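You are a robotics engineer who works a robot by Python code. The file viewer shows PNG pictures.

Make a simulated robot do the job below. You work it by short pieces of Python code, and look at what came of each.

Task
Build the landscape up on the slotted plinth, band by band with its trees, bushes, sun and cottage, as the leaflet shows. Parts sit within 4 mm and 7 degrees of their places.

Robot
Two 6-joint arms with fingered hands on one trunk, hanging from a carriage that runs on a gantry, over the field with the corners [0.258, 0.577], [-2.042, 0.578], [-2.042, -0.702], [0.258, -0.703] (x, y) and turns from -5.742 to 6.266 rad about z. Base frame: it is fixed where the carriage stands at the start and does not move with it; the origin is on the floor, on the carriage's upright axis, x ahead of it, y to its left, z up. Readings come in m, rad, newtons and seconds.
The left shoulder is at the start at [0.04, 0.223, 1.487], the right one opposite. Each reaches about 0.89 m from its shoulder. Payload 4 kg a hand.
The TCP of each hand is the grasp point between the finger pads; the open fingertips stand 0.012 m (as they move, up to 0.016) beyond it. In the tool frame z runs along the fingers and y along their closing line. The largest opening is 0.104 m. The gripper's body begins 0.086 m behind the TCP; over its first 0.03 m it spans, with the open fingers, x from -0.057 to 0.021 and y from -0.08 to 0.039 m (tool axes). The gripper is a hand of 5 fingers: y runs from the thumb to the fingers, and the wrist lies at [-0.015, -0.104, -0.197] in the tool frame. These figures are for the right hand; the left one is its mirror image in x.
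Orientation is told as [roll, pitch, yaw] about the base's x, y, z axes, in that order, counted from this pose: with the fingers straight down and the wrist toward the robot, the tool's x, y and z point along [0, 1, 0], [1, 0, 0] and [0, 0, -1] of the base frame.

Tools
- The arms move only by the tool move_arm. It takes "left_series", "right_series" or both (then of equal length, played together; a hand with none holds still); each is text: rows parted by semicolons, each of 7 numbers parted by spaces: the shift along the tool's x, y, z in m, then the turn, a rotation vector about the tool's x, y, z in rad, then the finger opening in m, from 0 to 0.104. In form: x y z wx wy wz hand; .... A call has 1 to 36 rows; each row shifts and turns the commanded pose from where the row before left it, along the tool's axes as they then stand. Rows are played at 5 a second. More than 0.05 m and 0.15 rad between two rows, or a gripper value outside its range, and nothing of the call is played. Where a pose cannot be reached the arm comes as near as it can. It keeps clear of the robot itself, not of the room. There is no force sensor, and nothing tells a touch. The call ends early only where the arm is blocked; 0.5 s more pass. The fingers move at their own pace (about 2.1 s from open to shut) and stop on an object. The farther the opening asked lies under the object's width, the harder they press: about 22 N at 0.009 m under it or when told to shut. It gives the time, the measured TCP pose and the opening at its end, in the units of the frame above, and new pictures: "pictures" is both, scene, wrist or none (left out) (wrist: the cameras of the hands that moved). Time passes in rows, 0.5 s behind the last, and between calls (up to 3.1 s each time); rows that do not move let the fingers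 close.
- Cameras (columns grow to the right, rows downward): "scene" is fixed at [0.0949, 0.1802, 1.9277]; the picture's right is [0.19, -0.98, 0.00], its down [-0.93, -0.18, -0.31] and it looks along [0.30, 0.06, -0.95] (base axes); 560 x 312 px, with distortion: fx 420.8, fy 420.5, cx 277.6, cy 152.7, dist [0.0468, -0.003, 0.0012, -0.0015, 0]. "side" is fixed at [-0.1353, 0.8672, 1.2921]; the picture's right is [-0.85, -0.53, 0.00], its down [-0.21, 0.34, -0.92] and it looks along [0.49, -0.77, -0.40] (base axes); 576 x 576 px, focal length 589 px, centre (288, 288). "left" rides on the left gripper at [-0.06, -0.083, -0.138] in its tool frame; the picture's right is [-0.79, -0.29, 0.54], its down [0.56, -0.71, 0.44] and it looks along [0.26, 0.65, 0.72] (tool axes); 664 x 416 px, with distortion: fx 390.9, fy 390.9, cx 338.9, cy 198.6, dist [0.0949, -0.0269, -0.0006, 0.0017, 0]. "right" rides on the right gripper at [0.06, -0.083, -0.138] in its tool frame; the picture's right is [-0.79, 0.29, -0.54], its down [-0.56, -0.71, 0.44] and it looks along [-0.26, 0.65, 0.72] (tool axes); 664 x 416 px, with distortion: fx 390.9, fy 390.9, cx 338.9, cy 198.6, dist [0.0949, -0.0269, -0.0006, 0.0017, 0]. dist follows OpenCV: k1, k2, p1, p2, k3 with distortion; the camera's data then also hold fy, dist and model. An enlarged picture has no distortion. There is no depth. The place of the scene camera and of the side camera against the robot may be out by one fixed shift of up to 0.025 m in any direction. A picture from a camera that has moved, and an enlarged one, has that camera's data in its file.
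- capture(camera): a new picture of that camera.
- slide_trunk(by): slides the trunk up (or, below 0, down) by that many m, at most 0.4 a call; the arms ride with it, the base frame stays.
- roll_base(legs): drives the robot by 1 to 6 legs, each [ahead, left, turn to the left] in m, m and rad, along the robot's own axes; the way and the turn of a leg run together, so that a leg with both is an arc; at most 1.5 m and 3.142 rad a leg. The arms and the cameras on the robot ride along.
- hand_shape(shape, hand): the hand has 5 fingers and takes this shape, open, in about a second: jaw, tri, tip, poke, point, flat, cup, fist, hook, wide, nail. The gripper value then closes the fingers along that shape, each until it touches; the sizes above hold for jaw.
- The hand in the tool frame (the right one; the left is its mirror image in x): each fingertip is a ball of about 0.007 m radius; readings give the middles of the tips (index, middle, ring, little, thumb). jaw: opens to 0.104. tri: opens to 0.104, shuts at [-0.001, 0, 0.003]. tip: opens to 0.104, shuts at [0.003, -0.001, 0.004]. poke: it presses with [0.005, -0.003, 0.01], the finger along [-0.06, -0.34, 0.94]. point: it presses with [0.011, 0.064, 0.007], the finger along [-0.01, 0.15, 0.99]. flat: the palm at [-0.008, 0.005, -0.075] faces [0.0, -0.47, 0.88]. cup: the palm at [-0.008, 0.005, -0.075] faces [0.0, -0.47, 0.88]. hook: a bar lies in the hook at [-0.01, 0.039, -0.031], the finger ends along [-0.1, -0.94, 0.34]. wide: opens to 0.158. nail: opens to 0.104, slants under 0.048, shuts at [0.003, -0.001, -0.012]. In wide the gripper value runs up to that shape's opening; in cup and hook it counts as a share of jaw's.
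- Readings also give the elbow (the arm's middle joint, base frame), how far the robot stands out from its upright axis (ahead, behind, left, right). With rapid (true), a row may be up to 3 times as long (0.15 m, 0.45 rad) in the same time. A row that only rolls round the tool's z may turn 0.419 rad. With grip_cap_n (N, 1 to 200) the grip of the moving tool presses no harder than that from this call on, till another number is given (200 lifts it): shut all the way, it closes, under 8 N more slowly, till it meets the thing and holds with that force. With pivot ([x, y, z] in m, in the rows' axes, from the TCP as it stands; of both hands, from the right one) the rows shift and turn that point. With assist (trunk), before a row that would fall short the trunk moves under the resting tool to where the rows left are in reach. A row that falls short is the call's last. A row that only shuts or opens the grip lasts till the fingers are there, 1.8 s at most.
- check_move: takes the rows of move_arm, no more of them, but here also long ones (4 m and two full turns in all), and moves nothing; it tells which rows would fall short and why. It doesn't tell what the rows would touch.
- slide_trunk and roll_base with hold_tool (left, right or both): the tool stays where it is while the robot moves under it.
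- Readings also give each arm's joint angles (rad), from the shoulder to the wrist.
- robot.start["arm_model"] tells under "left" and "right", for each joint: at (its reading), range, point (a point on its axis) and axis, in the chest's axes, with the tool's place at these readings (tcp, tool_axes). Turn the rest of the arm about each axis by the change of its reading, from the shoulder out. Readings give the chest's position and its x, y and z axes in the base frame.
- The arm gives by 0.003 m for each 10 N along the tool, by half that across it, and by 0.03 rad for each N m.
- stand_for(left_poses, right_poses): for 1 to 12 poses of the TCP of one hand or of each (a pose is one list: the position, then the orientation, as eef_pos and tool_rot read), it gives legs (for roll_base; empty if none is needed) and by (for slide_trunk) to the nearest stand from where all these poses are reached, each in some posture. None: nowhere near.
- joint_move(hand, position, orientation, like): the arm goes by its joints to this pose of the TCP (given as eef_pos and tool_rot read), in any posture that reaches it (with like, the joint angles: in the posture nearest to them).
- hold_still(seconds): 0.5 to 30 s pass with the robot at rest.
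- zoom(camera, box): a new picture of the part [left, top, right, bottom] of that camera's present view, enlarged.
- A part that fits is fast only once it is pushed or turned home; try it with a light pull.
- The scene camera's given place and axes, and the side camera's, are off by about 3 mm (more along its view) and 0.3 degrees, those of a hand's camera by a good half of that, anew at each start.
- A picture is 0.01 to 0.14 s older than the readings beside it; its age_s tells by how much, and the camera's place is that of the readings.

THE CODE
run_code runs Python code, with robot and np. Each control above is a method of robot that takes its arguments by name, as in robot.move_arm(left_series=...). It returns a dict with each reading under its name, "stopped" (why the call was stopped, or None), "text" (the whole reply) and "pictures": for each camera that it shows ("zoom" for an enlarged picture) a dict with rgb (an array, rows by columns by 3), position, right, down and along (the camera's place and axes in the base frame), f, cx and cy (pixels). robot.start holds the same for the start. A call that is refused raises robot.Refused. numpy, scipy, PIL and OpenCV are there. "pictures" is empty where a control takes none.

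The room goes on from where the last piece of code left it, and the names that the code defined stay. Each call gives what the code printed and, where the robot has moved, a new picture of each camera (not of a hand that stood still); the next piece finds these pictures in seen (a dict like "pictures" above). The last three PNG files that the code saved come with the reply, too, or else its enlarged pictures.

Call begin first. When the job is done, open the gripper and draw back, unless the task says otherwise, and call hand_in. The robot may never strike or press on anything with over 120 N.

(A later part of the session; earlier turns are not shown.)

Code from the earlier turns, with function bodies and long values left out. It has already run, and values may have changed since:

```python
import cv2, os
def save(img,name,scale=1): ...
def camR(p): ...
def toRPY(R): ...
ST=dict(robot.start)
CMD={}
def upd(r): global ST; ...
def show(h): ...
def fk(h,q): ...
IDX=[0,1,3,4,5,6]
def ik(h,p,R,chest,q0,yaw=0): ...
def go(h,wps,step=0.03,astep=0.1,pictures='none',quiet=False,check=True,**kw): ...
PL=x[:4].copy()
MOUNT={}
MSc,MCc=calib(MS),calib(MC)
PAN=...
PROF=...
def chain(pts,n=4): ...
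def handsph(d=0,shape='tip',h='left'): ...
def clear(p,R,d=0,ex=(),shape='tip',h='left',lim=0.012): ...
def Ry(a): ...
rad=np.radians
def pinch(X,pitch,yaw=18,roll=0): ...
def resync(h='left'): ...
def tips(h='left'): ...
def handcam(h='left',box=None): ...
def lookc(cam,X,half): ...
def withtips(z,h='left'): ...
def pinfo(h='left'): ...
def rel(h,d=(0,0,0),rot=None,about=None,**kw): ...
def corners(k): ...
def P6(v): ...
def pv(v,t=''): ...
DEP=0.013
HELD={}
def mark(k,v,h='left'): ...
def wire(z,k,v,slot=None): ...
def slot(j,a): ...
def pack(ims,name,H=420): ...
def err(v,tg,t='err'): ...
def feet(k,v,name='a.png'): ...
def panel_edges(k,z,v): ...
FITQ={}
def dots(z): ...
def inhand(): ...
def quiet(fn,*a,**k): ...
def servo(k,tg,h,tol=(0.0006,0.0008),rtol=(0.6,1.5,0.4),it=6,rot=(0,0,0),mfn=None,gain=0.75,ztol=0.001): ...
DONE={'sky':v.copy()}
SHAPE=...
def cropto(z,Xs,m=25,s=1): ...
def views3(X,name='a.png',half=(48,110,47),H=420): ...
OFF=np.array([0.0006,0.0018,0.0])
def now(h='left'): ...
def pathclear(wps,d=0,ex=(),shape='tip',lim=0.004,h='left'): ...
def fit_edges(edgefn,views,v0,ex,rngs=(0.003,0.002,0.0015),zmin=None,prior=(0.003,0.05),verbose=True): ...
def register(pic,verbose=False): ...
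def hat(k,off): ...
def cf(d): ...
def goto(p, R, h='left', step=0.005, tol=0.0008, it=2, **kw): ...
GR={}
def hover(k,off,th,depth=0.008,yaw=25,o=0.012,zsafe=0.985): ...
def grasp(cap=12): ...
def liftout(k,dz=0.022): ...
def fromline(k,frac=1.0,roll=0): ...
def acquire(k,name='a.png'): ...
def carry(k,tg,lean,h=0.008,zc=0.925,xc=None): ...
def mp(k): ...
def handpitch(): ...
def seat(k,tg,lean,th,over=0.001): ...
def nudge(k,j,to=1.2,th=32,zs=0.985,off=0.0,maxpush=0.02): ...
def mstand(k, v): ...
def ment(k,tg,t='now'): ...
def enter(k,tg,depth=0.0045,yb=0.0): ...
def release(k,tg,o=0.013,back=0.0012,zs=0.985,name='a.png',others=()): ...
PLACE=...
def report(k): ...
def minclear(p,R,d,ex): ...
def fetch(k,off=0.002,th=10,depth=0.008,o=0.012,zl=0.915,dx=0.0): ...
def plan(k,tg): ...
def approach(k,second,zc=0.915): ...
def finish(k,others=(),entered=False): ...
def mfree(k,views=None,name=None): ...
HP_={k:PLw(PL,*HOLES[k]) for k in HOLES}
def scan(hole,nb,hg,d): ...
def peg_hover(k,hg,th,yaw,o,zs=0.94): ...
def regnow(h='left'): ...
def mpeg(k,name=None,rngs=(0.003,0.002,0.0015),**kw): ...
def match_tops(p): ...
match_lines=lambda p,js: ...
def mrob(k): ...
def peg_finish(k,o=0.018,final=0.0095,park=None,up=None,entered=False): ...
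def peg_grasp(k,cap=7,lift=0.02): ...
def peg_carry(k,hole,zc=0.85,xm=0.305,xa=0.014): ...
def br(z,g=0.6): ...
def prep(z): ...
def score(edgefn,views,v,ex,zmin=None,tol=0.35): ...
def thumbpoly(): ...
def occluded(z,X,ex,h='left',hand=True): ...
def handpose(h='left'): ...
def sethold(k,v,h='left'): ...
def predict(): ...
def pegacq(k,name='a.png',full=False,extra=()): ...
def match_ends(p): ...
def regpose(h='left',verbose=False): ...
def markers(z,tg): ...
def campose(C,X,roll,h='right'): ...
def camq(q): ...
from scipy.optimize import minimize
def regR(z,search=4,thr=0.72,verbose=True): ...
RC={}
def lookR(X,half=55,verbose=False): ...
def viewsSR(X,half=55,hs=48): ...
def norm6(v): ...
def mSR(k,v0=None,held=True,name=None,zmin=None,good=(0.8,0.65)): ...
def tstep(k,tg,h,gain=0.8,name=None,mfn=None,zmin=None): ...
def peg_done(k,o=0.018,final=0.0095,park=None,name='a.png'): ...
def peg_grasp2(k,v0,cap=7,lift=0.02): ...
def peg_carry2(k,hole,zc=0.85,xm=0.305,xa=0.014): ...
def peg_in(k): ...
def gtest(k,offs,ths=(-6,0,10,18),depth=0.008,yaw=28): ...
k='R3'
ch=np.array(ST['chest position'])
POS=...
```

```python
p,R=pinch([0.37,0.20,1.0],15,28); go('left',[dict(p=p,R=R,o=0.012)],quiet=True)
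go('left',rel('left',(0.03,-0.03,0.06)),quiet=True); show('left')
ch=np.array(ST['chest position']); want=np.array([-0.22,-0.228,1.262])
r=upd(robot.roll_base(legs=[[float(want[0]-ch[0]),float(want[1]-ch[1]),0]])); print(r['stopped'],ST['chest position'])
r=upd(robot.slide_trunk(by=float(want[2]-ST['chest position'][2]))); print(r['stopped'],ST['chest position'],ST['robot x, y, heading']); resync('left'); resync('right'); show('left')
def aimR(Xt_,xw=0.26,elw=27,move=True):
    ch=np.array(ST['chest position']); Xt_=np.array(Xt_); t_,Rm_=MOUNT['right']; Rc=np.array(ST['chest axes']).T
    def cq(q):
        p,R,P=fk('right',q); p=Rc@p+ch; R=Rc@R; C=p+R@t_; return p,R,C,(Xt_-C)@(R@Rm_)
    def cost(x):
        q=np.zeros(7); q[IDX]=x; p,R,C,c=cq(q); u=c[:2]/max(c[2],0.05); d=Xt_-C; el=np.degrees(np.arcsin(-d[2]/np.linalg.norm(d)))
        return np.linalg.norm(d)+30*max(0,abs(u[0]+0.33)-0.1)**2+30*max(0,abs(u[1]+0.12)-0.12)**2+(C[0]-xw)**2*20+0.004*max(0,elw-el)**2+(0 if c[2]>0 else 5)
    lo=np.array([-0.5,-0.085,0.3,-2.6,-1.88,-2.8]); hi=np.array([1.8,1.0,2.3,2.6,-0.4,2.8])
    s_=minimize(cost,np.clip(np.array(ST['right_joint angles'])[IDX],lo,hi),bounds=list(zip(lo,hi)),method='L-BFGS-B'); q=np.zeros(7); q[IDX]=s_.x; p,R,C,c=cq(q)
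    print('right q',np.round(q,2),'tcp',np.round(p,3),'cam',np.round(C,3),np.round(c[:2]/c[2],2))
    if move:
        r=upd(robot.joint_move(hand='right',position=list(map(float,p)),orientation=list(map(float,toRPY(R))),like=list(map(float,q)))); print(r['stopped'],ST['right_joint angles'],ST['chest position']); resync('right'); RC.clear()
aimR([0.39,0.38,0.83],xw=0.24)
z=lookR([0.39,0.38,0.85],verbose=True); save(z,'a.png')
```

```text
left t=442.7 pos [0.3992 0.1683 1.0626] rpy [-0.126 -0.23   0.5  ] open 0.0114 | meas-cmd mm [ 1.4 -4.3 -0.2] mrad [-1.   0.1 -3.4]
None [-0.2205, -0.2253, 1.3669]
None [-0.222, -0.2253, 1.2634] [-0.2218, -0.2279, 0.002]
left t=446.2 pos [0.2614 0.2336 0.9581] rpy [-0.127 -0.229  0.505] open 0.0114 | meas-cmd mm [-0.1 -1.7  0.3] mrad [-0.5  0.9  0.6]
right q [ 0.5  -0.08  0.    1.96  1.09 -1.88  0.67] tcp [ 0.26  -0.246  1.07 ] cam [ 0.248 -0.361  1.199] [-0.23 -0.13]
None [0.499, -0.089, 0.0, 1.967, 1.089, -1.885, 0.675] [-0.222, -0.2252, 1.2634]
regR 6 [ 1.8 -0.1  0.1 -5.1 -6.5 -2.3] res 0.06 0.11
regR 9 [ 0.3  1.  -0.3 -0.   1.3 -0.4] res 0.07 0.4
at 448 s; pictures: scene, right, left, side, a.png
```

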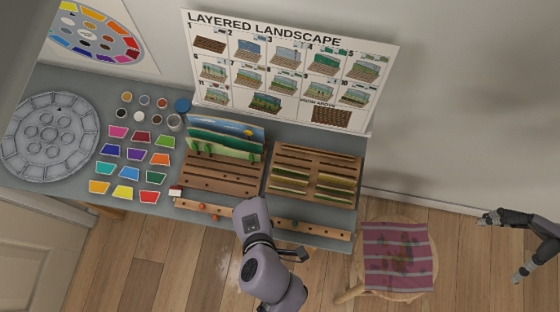

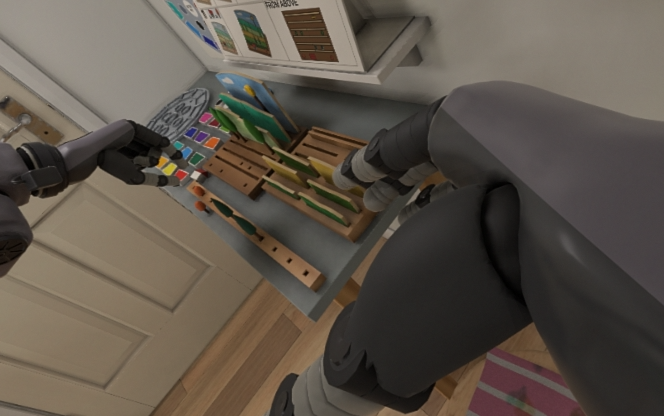

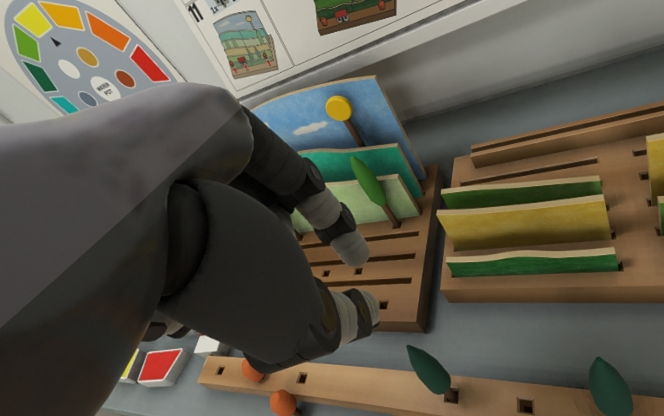

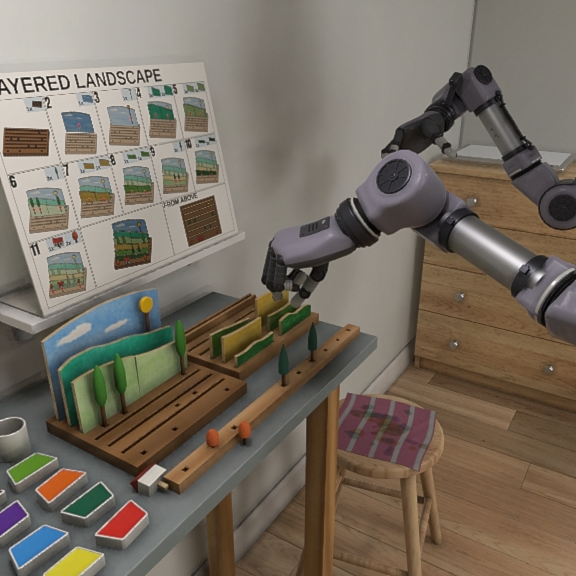

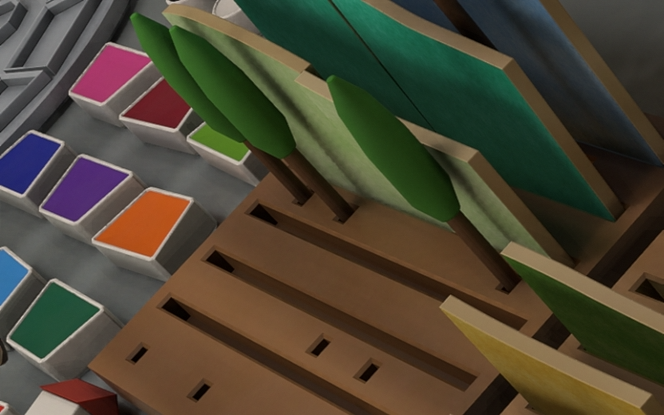

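```python
def measure(k,v0=None,rngs=(0.004,0.002,0.0015),name='a.png',scene=True,held=True,hw=1,zmin=None):
    v0=predict() if v0 is None else np.array(v0); p,R=P6(v0); W=PAN[k][2]; Hh=max(PROF[k])/1000+DEP; mid=p+R@[0,0,Hh/2]
    views=[lookc('side',mid,max(48,(max(W*0.8,Hh+W*0.4))*0.62*589/np.linalg.norm(mid-MSc['position'])))]
    if scene: views.append(lookc('scene',mid,max(47,W*0.7*420/1.1)))
    try: views.append(lookR(mid))
    except RuntimeError as e: print(e)
    if held and hw>0:
        hc=register(handcam('left',[270,170,664,416])); hc['w']=hw if hc['reg']>=4 else 0.2; views.append(hc)
    v=fit_edges(lambda z,v:panel_edges(k,z,v),views,v0,[k],rngs,zmin=PL[2]-0.002 if zmin is None else zmin)
    pv(v,k); p,R=P6(v); Xs=[p+R@c for c in corners(k).values()]
    if name: pack([cropto(dots(wire(z,k,v)),Xs,25) if z['cam']!='left' else dots(wire(z,k,v)) for z in views],name,280)
    if held: mark(k,v)
    return v
p,R=pinch([0.37,0.2,0.985],10,28); go('left',dict(p=p,R=R),quiet=True)
a_,B_,n=regnow(); print((a_-now()[0])*1000,n)
k='R3'; w=measure(k,v0=[PAN[k][0],PAN[k][1],PL[2]-DEP,0,0,PL[3]],held=False,zmin=PL[2]+0.001,name='b.png',rngs=(0.002,0.0015))
```

```text
reg 1 31 0 0 [ 2.1 -0.2  1.7 -3.4  1.4  0.5] med mm 0.05 []
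[ 2.1244 -0.1772  1.7243] 32
edges [21, 24, 26] inliers 76% med 0.09 mm
R3 foot mm [398.39  66.55 810.28] rot deg (x,y,z) [-0.31  0.04  0.09]
at 449 s; pictures: scene, left, side, b.png
```

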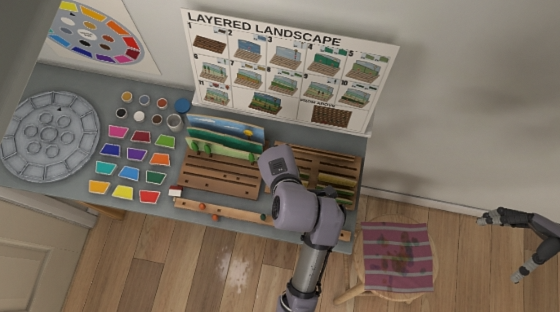

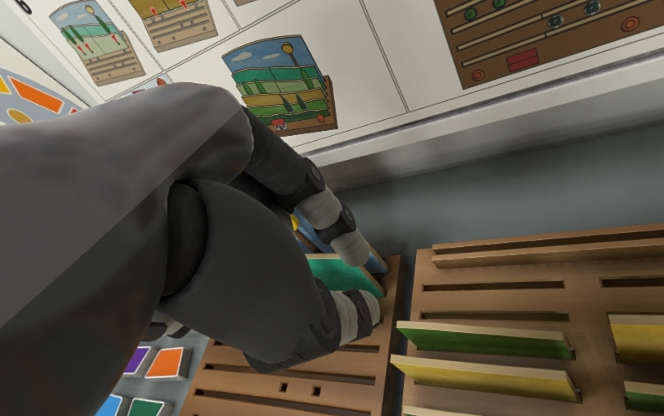

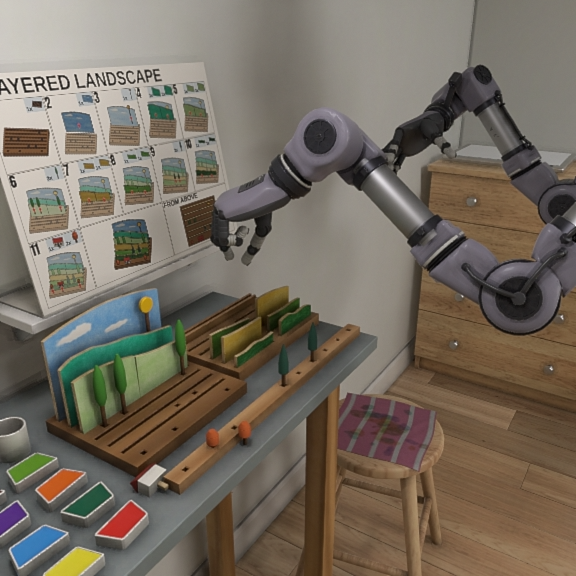

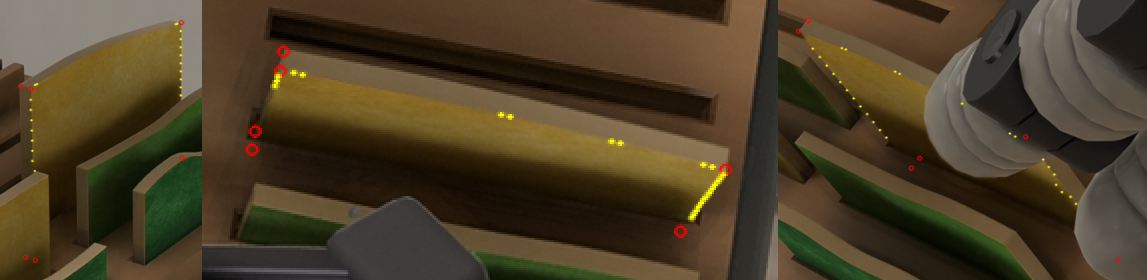

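```python
POLY_R=np.array([(328,170),(345,146),(398,116),(438,92),(470,74),(664,115),(664,416),(260,416),(326,318),(370,240),(358,208),(332,192)],np.float32)
_occ1=occluded
def occluded(z,X,ex,h='left',hand=True):
    occ=_occ1(z,X,ex,h,hand)
    if z['cam']=='right':
        c=(X-z['position'])@camR(z); uv=c[:,:2]/c[:,2:]*390.9+[338.4,198.1]
        occ=occ|np.array([cv2.pointPolygonTest(POLY_R,(float(u),float(w)),False)>0 for u,w in uv])
    return occ
hover('R3',0.002,10,depth=0.008,yaw=28,o=0.012)
a_,B_,n=regnow(); print((a_-now()[0])*1000,n)
views3(GR['X']+[0,0,0.012],'a.png')
```

```text
grasp clearance {}
path clearance {}
at err mm [ 0.3  0.4 -0.7]
pinch centre [398.5501  67.5231 888.2145] line [26.3323  5.619   3.4953] len 27.2 yaw 12.0 elev 7.4
reg 0 10 0 0 [ 0.3  1.   1.6 -0.8 -0.6  0.2] med mm 0.07 []
[0.3007 0.9908 1.6025] 10
at 454 s; pictures: scene, left, side, a.png
```

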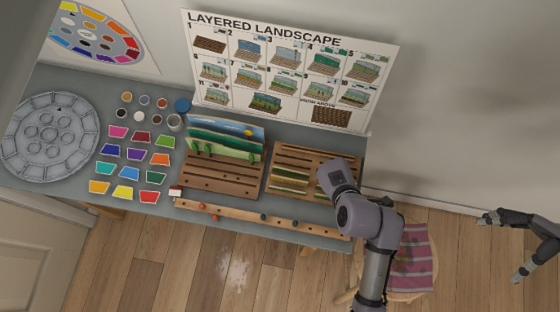

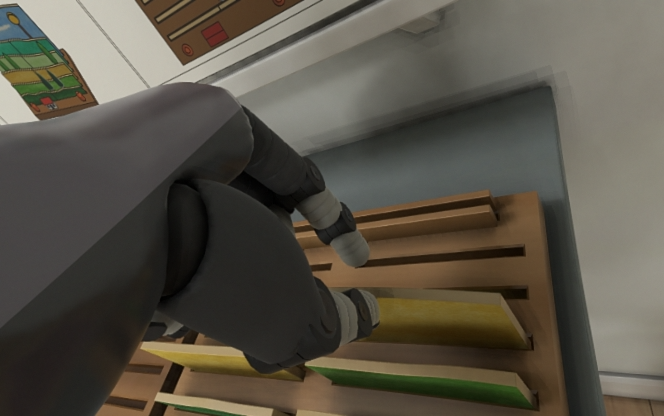

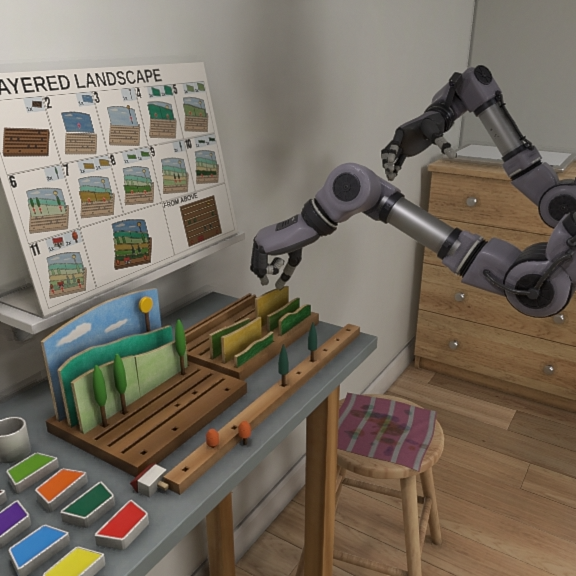

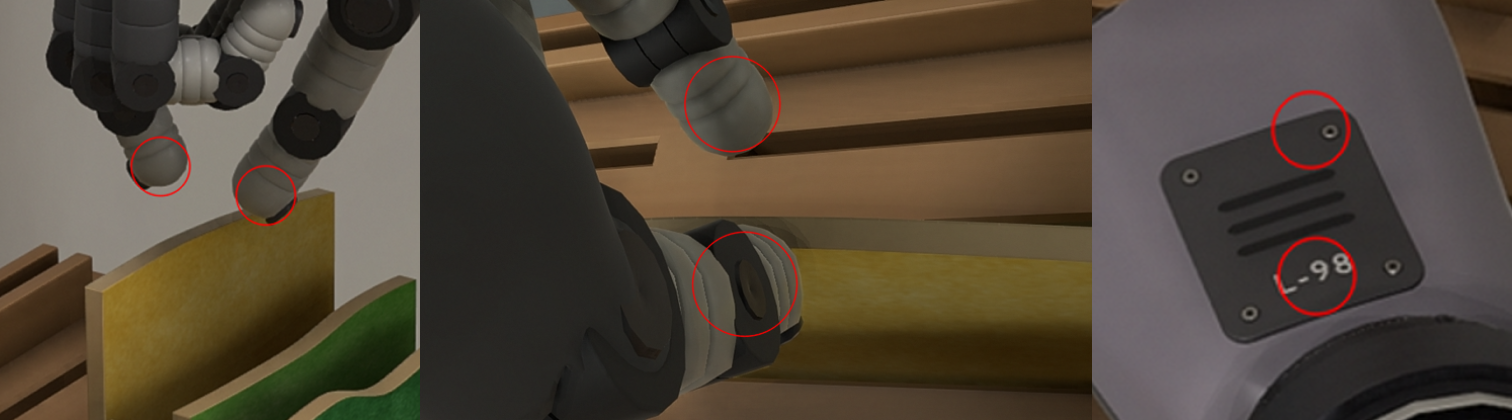

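```python
OFF=OFF+np.array([0.0008,0.0004,0.0015]); resync('left')
def fetch2(k,th,zl=0.915,dx=0.0):
    GR['p']=GR['p']+[dx,0,0]; grasp()
    go('left',[rel('left',(-dx,0,0.009),step=0.003)],quiet=True)
    go('left',[rel('left',(0,0,0.013),Ry(-rad(max(0,8-th))),step=0.003)],quiet=True)
    go('left',[rel('left',(0,0,zl-0.832),step=0.012)],quiet=True); pinfo()
    v=acquire(k,name='b.png'); return v
v=fetch2('R3',10,zl=0.885)
```

```text
at err mm [-0.1 -0.2 -0.2]
pinch centre [398.2057  66.9388 868.7358] line [26.33    5.6213  3.5085] len 27.2 yaw 12.1 elev 7.4
pinch centre [397.441   68.4112 869.0768] line [13.92   -0.1897  0.4088] len 13.9 yaw -0.8 elev 1.7
pinch centre [398.5477  68.4295 946.6931] line [13.9208 -0.0744  0.4193] len 13.9 yaw -0.3 elev 1.7
edges [64, 0, 41] inliers 96% med 0.04 mm
R3 foot mm [400.72  67.53 887.14] rot deg (x,y,z) [-0.19 -2.54 -1.94]
   in hand [-0.7 -8.9 60.2] [179.42  -7.39 120.27]
at 462 s; pictures: scene, left, side, b.png
```

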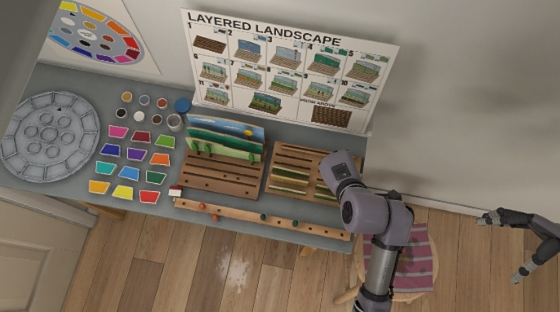

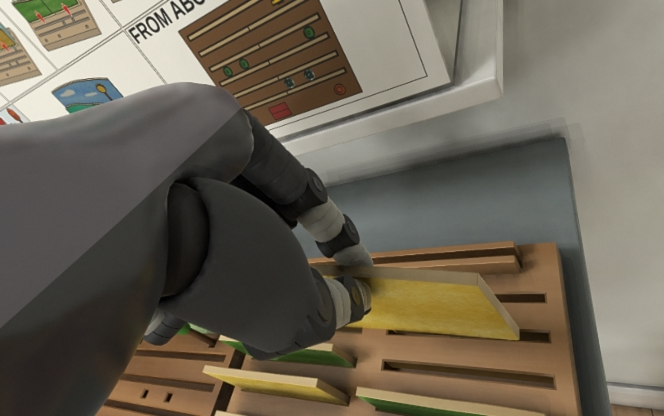

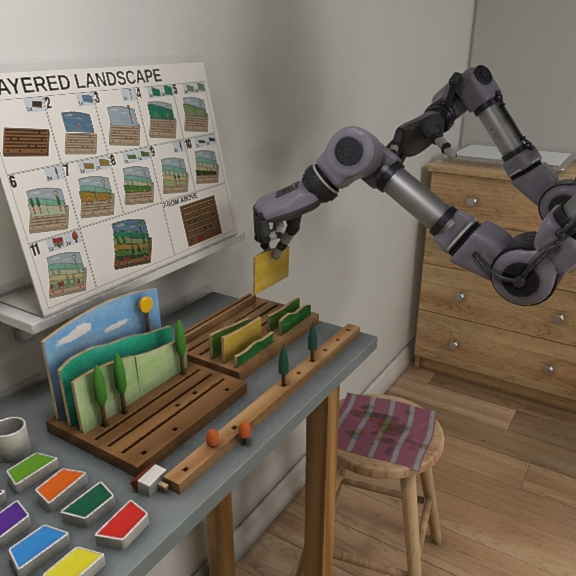

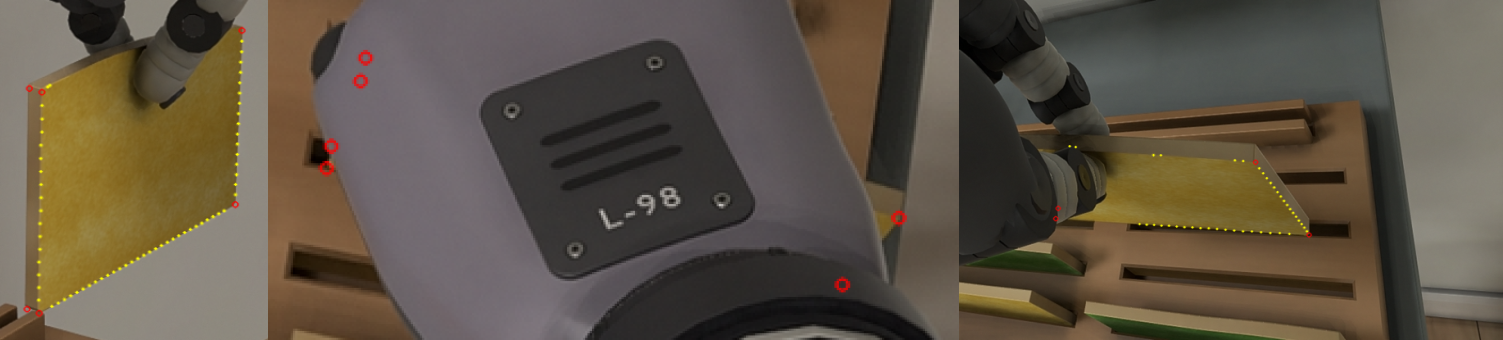

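```python
def approach2(k,a,second=0,zc=0.885):
    # second: +1 if a neighbour stands on the left (+y) side, -1 if on the right
    j=PLACE[k][0]; tg=slot(j,a); lean,th=plan(k,tg); s=second
    v=carry(k,tg+[-0.008,-0.002*s,0],lean,zc=zc,xc=tg[0]-0.014)
    if FITQ['inl']<0.75: v=acquire(k)
    L_=(rad(0.3*s),-rad(lean),0)
    v=servo(k,tg+[-0.005,-0.0015*s,0],0.006,rot=L_,mfn=mp(k),rtol=(0.7,1.5,1.0),tol=(0.002,0.0012))
    lean,th=plan(k,tg); L_=(L_[0],-rad(lean),0)
    v=servo(k,tg+[0,-0.0006*s,0],0.005,rot=L_,mfn=mp(k),rtol=(0.5,1.2,0.6),tol=(0.0009,0.0007 if s else 0.0015))
    v=servo(k,tg,0.0016,rot=L_,mfn=mp(k),rtol=(0.6,1.5,0.5),tol=(0.00045,0.00045 if s else 0.002),it=8); inhand(); print(cf(clear(*now(),-2,ex=[k],lim=0.006)))
    GR.update(tg=tg,th=th,second=second); v=measure(k,name='a.png'); err(v,tg); return v
v=approach2('R3',129)
```

```text
entry lean 1.0, hand pitch 7.5 -> 22.5 (clear 1.1)
path clearance {}
pinch centre [383.4506 358.1465 888.7288] line [14.6878  2.0033 -0.3377] len 14.8 yaw 7.8 elev -1.3
pred foot mm [384.39 357.05 829.94] rot deg (x,y,z) [-0.11 -1.03  0.13]
edges [64, 14, 55, 41] inliers 94% med 0.07 mm
R3 foot mm [386.13 355.08 829.72] rot deg (x,y,z) [-1.08 -2.54  5.5 ]
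err mm [-0.03 -1.87  6.92] deg [-1.08 -2.54  5.36]
   in hand [-3.2 -8.4 60.7] [179.24  -5.88 114.88]
  servo mm [ 0.31 -0.64  5.48] deg [-0.19 -1.64  0.88] inl 0.87
entry lean 1.0, hand pitch 5.5 -> 26.5 (clear 0.9)
  servo mm [-0.72  0.42  5.07] deg [ 0.45 -0.68 -1.5 ] inl 0.89
  servo mm [-0.34 -0.43  4.34] deg [ 0.43 -0.74 -0.39] inl 0.89
  servo mm [-0.12 -1.14  2.49] deg [ 0.31 -0.75 -0.24] inl 0.91
   in hand [-2.8 -8.5 61.4] [179.46  -6.53 116.28]
{}
edges [66, 10, 54, 40] inliers 91% med 0.04 mm
R3 foot mm [393.88 355.95 825.42] rot deg (x,y,z) [ 0.37 -0.67 -0.06]
err mm [-0.27 -1.    2.62] deg [ 0.37 -0.67 -0.2 ]
at 469 s; pictures: scene, left, side, a.png
```

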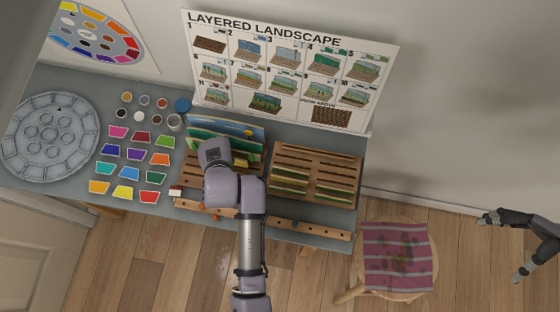

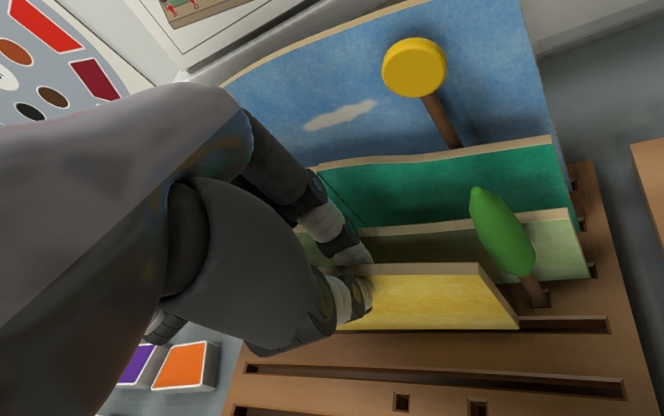

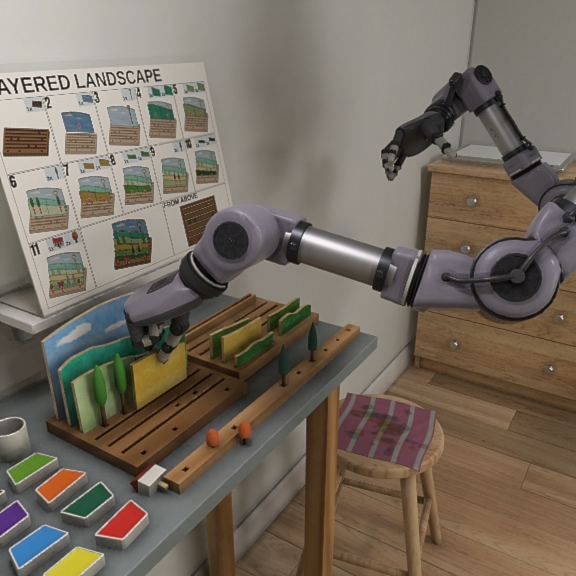

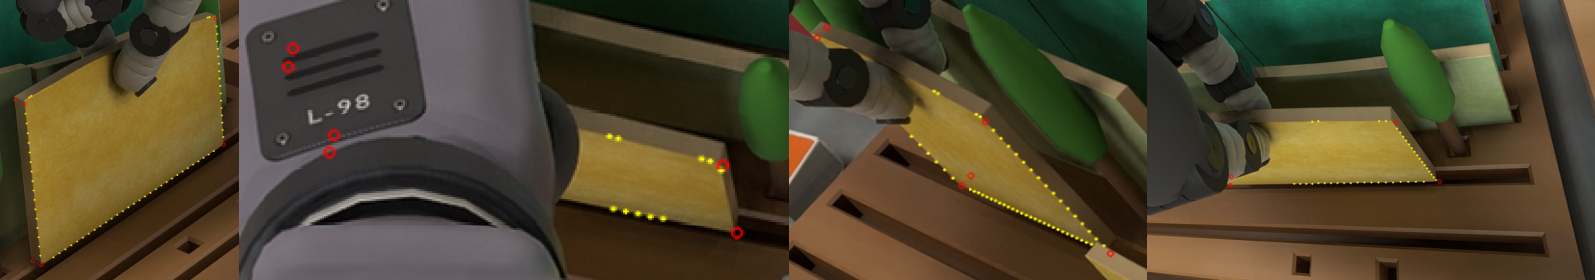

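```python
def finish2(k,af,thmax=20,entered=False,rel_=True):
    j=PLACE[k][0]; tg=GR['tg']; s=GR['second']; v=HELD['v']
    if not entered: v=enter(k,tg,depth=0.006,yb=0.0004*s)
    if not(v[2]-tg[2]<-0.0028 and abs(v[3])<rad(1.2)): feet(k,v); print('NOT ENTERED'); return None
    tgf=slot(j,af); v=seat(k,tgf,0.0,min(GR['th'],thmax))
    if v[2]-tg[2]>-0.009 or FITQ['inl']<0.7: feet(k,v); print('NOT SEATED'); return None
    return release(k,tgf) if rel_ else v
w=finish2('R3',130)
```

```text
entered mm [ 0.66  0.1  -5.11] deg [ 0.13 -0.94 -0.18]
inl 0.88 [34, 5, 22, 19]
   in hand [-2.2 -8.5 60.6] [179.31  -6.31 116.26]
extra pitch 13.8 clear {'R2': (4.2, 'index')}
seated mm [  0.26   0.18 -10.83] deg [-0.1  -0.02 -0.  ]
inl 0.96 [25, 17, 23, 19]
left t=473.9 pos [0.3927 0.359  0.8704] rpy [-0.147 -0.32   0.484] open 0.0 | meas-cmd mm [-1.2 -1.7  0. ] mrad [ 2.  -1.7  2.1]
pinch centre [394.5183 356.6833 868.2991] line [27.0307  5.5306  6.1616] len 28.3 yaw 11.6 elev 12.6
path clearance {'R2': (0.9, 'index')}
R3 free (inl 0.98 [31, 37, 35]) mm [  0.25 -69.96 -10.73] deg [-0.09 -0.29 -0.01]
at 480 s; pictures: scene, left, side, a.png
```

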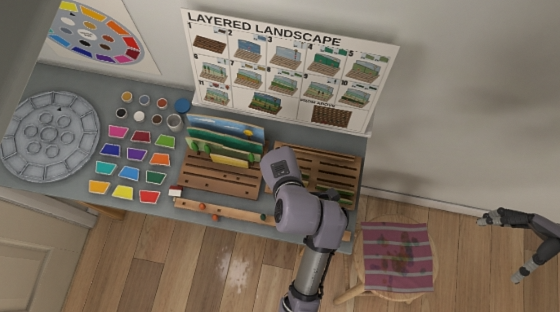

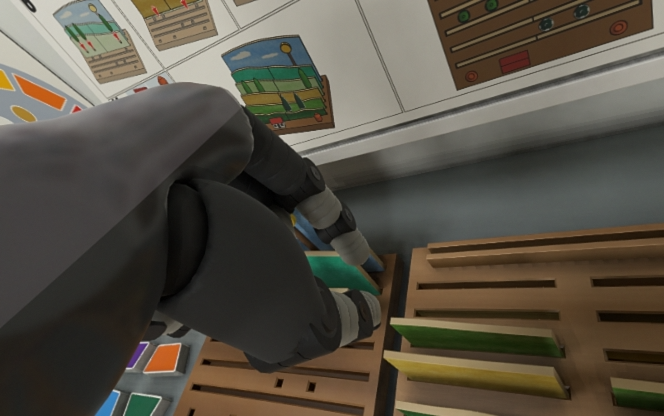

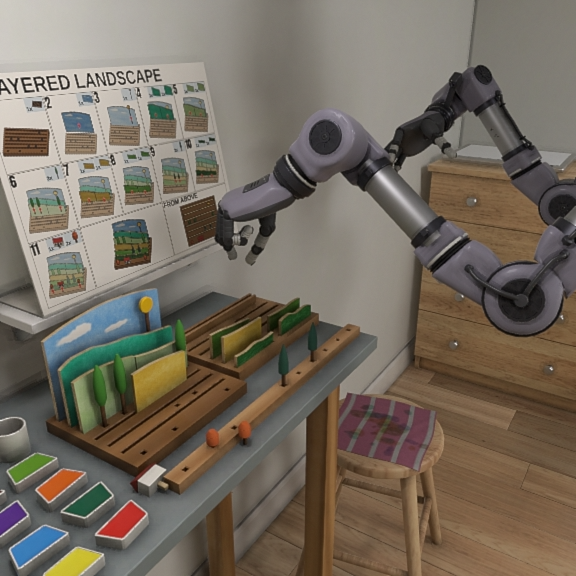

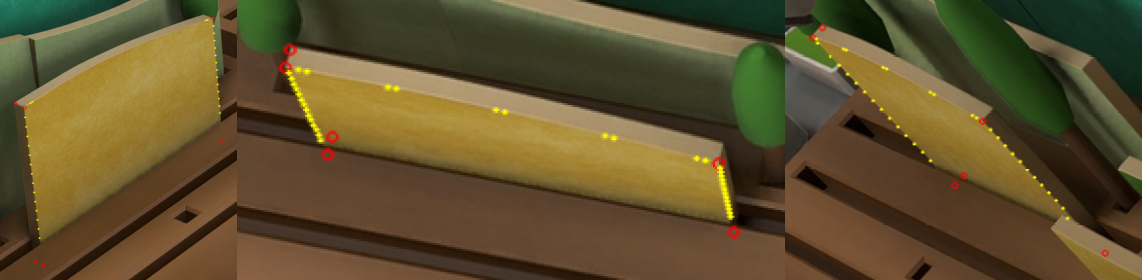

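```python
r=upd(robot.hand_shape(shape='point',hand='left')); print(r['text'][:900]); CMD['left']['o']=ST['left_opening']
p,R=now(); z=withtips(lookc('side',p+R@[0,0.01,-0.04],70)); z2=withtips(lookR(p+R@[0,0.01,-0.04],70))
pack([z,z2],'a.png',450)
```

```text
time: 481.7
left_eef_pos: [0.366, 0.1962, 0.9866]
left_tool_rot: [-0.086, -0.154, 0.497]
left_opening: 0.0
left_shape: point
left_fingertips: [[-0.0121, 0.0671, -0.0015], [0.0098, -0.0069, -0.0537], [0.0262, -0.0098, -0.059], [0.0422, -0.0122, -0.0603], [-0.0198, 0.0326, -0.027]]
left_joint angles: [0.422, 0.353, 0.0, 1.813, 0.051, -1.485, 0.517]
left_elbow: [-0.023, 0.1161, 0.9819]
right_eef_pos: [0.2586, -0.2456, 1.0708]
right_tool_rot: [1.095, 0.145, 0.526]
right_opening: 0.1036
right_shape: jaw
right_fingertips: [[0.0114, 0.0581, 0.0033], [-0.01, 0.0582, 0.0044], [-0.0311, 0.0589, 0.0005], [-0.0549, 0.0549, -0.0181], [-0.0002, -0.0597, 0.0021]]
right_joint angles: [0.499, -0.089, 0.0, 1.967, 1.087, -1.885, 0.675]
right_elbow: [0.0098, -0.4185, 0.9765]
trunk travel left (down, up): [-0.516, 0.284]
robot x, y, heading: [-0.2218, -0.2279, 0.002]
stands out: [0.662, 0.094, 0.487, 0.283]

at 482 s; pictures: scene, left, side, a.png
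```

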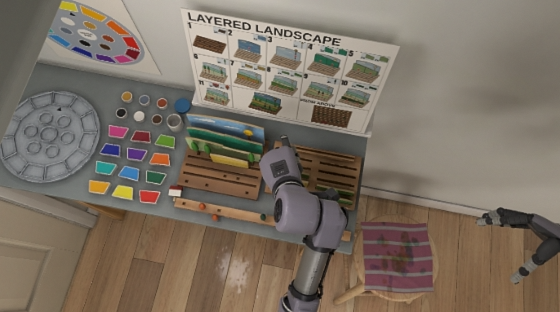

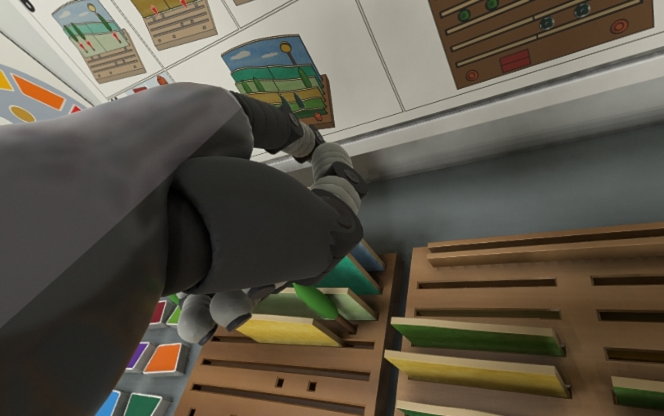

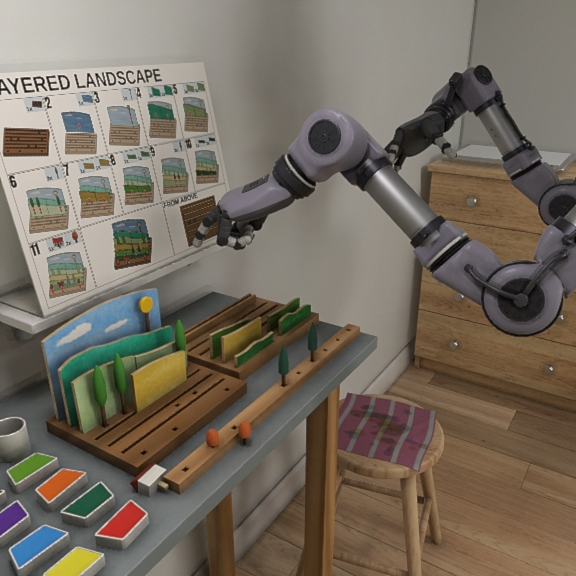

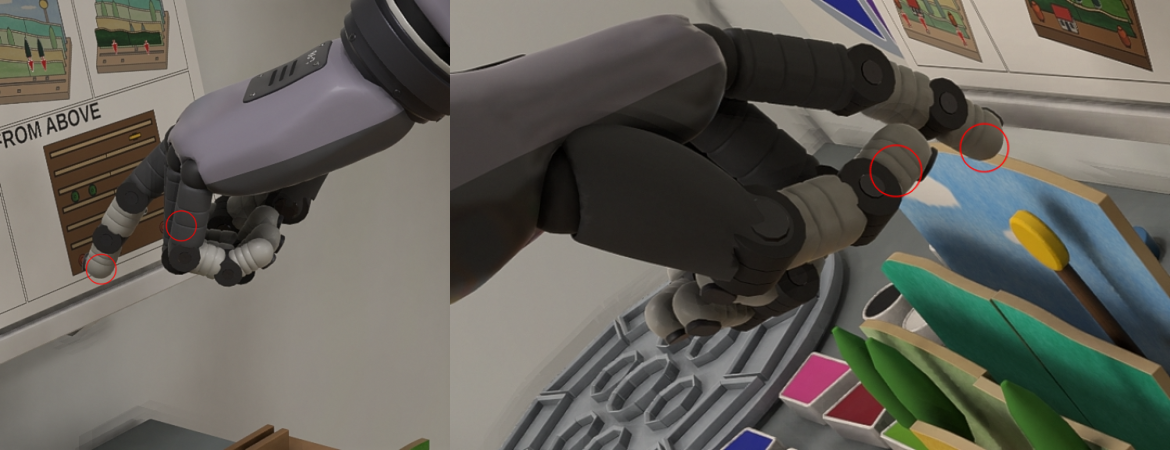

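```python
_hs0=handsph
def handsph(d=0,shape='tip',h='left'):
    if ST['left_shape']!='point': return _hs0(d,shape,h)
    S={}
    S['index']=chain([(-12.1,67.1,-1.5,7),(-12,62,-17,7.5),(-11.5,53,-37,8.2),(-11,33,-78,9.5)])
    S['middle']=chain([(10,35,-78,9.5),(10,28,-30,8.5),(10,-2,-32,8),(10,-7,-53,7)])
    S['ring']=chain([(31,30,-82,9.5),(28,22,-35,8.5),(26,-6,-39,7.5),(26,-10,-59,7)])
    S['little']=chain([(50,22,-87,9),(45,14,-48.5,8),(42,-8,-47,7.5),(42,-12,-60,7)])
    S['thumb']=chain([(-19.8,32.6,-27,7.5),(-19,11,-35,9.5),(-15,-12,-55,12),(-5,-27,-95,17)])
    S['palm']=chain([(-8,25,-88,14),(-5,-45,-135,22)])+chain([(45,15,-95,14),(35,-45,-135,22)])+chain([(15,-55,-140,36),(15,-104,-197,55)])
    S['cam']=[np.array([-60,-83,-138,27.])]
    names=sum([[k]*len(v) for k,v in S.items()],[]); A=np.vstack([np.array(v) for v in S.values()])/1000
    return names,A
TIP=np.array([-0.0121,0.0671,-0.0015])
def pointp(X,th=0,yaw=0,roll=0):
    R=pinch([0,0,0],th,yaw,roll)[1]; return np.array(X)-R@TIP,R
def pw(X,th=0,yaw=0,**kw):
    p,R=pointp(X,th,yaw); return dict(p=p,R=R,**kw)
S3=lambda j,a,dx,h: slot(j,a)+[dx,0,h]
wps=[pw(S3(3,196,-0.010,0.13)),pw(S3(3,196,-0.010,0.016),step=0.015),pw(S3(3,193,-0.0015,0.015),step=0.004)]
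pathclear(wps,lim=0.008); pathclear(wps+[pw(S3(3,117,-0.0015,0.015))],ex=['R3'],lim=0.008)
ch=np.array(ST['chest position'])
for w_ in wps+[pw(S3(3,117,-0.0015,0.015))]: print(np.round(ik('left',w_['p'],w_['R'],ch,ST['left_joint angles'])[0],2))
go('left',[wps[0],pw(S3(3,196,-0.010,0.04),step=0.015)],quiet=True); a_,B_,n=regnow(); print(tips()[0]*1000,S3(3,196,-0.010,0.04)*1000)
X=tips()[0]; pack([withtips(lookc('side',X,48)),withtips(lookR(X))],'a.png',400)
```

```text
path clearance {'R3': (6.1, 'index'), 'popC': (4.4, 'index')}
path clearance {'popC': (3.6, 'index')}
[ 0.29  0.85  0.    1.68  0.83 -1.29  0.08]
[ 0.24  0.69  0.    1.47  0.72 -1.08 -0.07]
[ 0.28  0.67  0.    1.42  0.71 -1.09 -0.1 ]
[ 0.41  0.75  0.    1.15  0.87 -1.04 -0.33]
reg 4 0 0 0 [-0.2 -0.2 -1.   0.  -0.   1.1] med mm 0.06 []
[381.2773 289.562  861.4859] [384.3203 289.9589 862.8011]
at 485 s; pictures: scene, left, side, a.png
```

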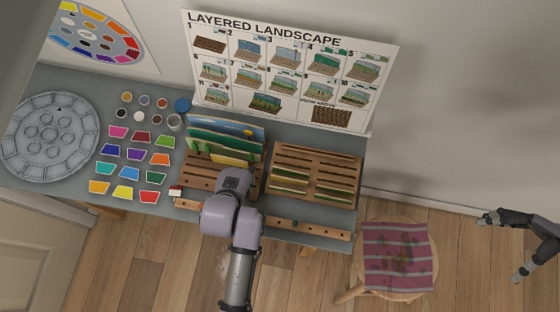

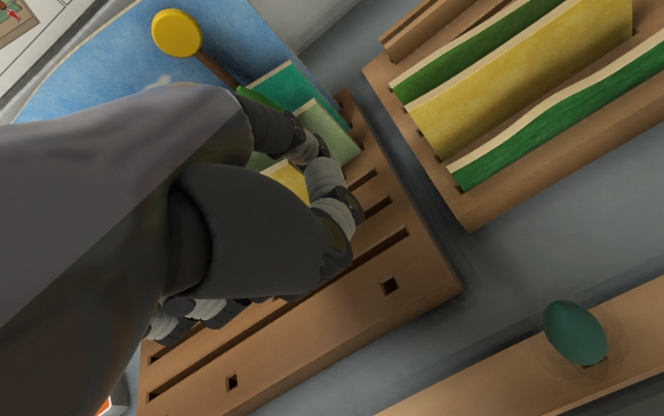

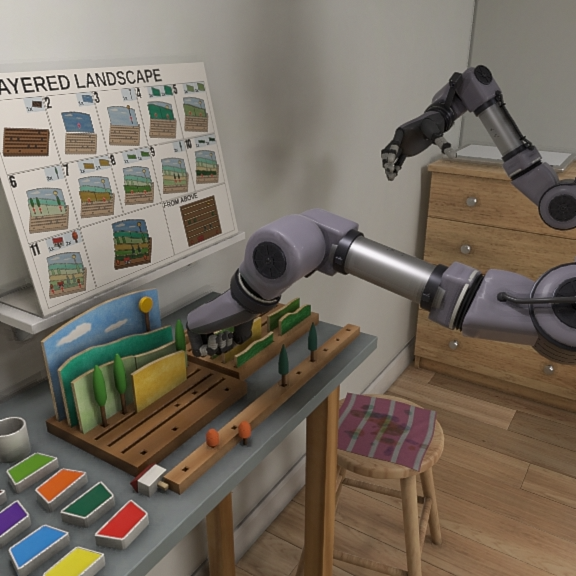

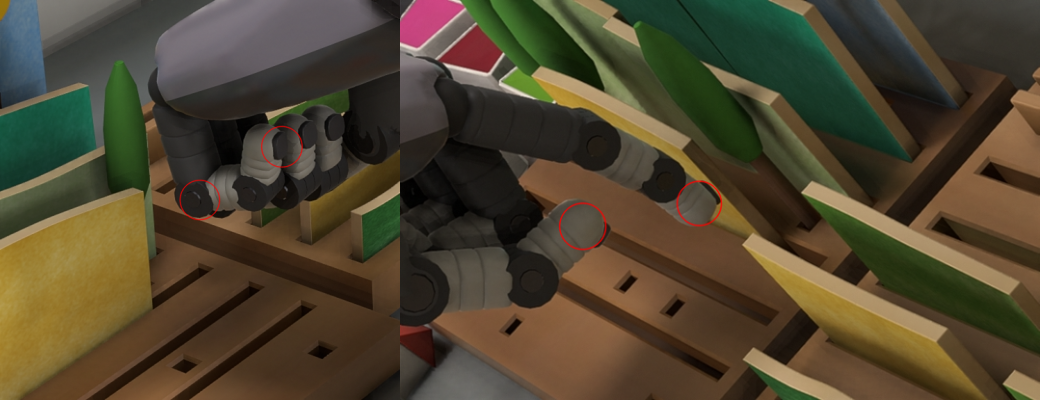

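```python
def totip(X,step=0.004,it=2,tol=0.0007):
    for i in range(it+1):
        e=np.array(X)-tips()[0]
        if i and max(abs(e))<tol: break
        go('left',rel('left',e*(1 if i==0 else 0.8),step=step,n=2),quiet=True,check=(i==0))
    print('tip err',np.round((tips()[0]-X)*1000,1))
def mslot(k,a,name='a.png'):
    tg=slot(PLACE[k][0],a); PAN[k]=(tg[0],tg[1],PAN[k][2])
    w=quiet(measure,k,v0=np.r_[tg+[0,0,-0.0108],0,0,PL[3]],held=False,zmin=PL[2]+0.001,name=name,rngs=(0.005,0.003,0.0015)); DONE[k]=w; report(k); PAN[k]=(w[0]+np.sin(w[4])*0.7*hat(k,0),w[1],PAN[k][2])
    return (slot(PLACE[k][0],0)[1]-w[1])*1000
totip(S3(3,196,-0.010,0.016),step=0.008); totip(S3(3,192,-0.001,0.015))
go('left',rel('left',(0,0.017,0),step=0.003),quiet=True); print('tip a',(slot(3,0)[1]-tips()[0][1])*1000,(tips()[0]-slot(3,170))*1000)
a=mslot('R3',118); print(a)
```

```text
tip err [-0.2  0.7 -0.9]
tip err [ 0.5 -0.  -0.2]
tip a 174.7102666605134 [ 0.974  -4.7108 15.1851]
R3 free (inl 0.92 [17, 23, 8]) mm [ -0.07 -60.65 -10.52] deg [-0.49  2.88 -0.2 ]
120.64763577433446
at 490 s; pictures: scene, left, side, a.png
```

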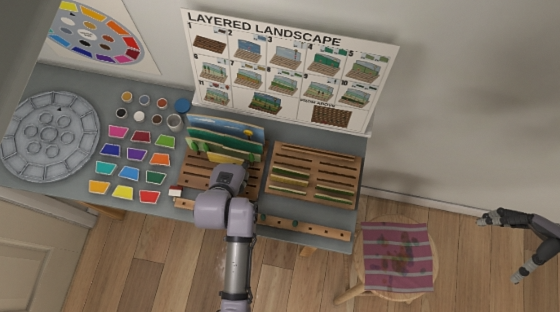

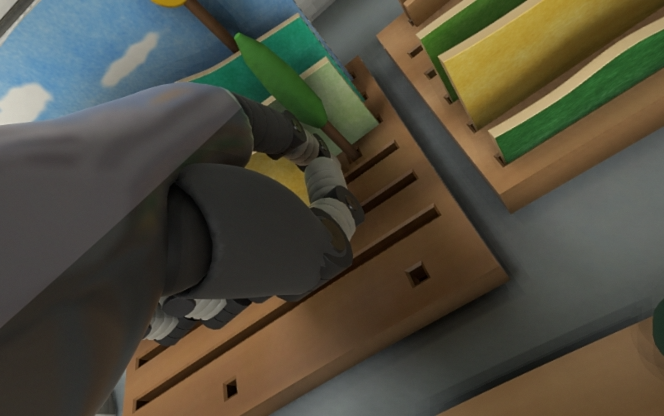

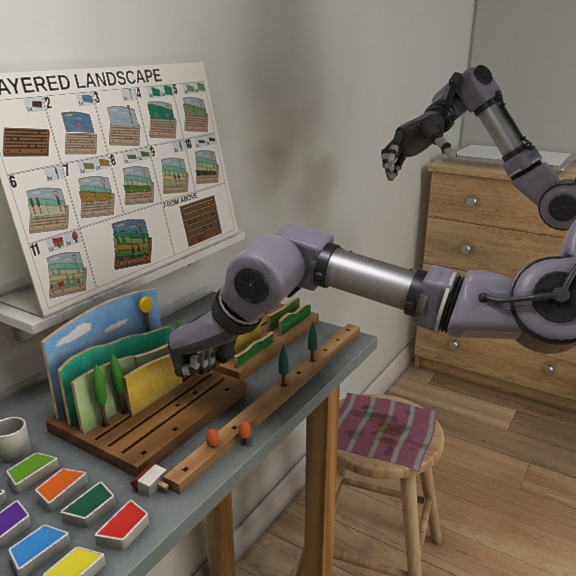

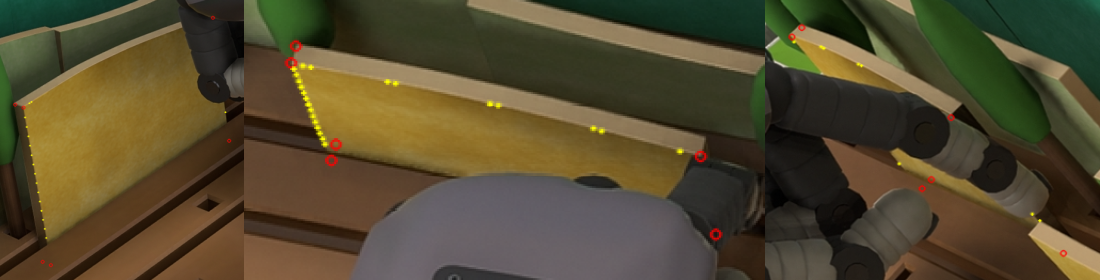

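```python
w=mSR('popA',np.r_[HP_['popM']+[0,0,-0.011],0,0,0],held=False,zmin=PL[2]+0.002,name=None); err(w,HP_['popM'],'popA before')
print(ST['left_fingertips'])
go('left',rel('left',(0,-0.008,0),step=0.003),quiet=True); print('tip a',(slot(3,0)[1]-tips()[0][1])*1000)
a=mslot('R3',120.6); print(a)
w=mSR('popA',w,held=False,zmin=PL[2]+0.002,name='b.png'); err(w,HP_['popM'],'popA')
```

```text
fit [70, 42] [82, 46] reg 4 [ 0.1 -0.4  0.3]
popA before mm [ -0.25   0.17 -10.54] deg [-2.28  2.16 -0.14]
[[-0.0116, 0.0632, 0.0], [0.0096, -0.0078, -0.0578], [0.0256, -0.01, -0.062], [0.0415, -0.0117, -0.0677], [-0.0191, 0.0305, -0.0272]]
tip a 183.378934489573
R3 free (inl 0.93 [20, 28, 6]) mm [ -0.15 -59.91 -10.91] deg [-0.08  2.83 -0.11]
119.90529881958756
   fit [69, 35] [81, 46] reg 3 [0. 0. 0.]
popA mm [ -0.13   0.04 -10.65] deg [-2.3   2.15 -0.14]
at 491 s; pictures: scene, left, side, a.png, b.png
```

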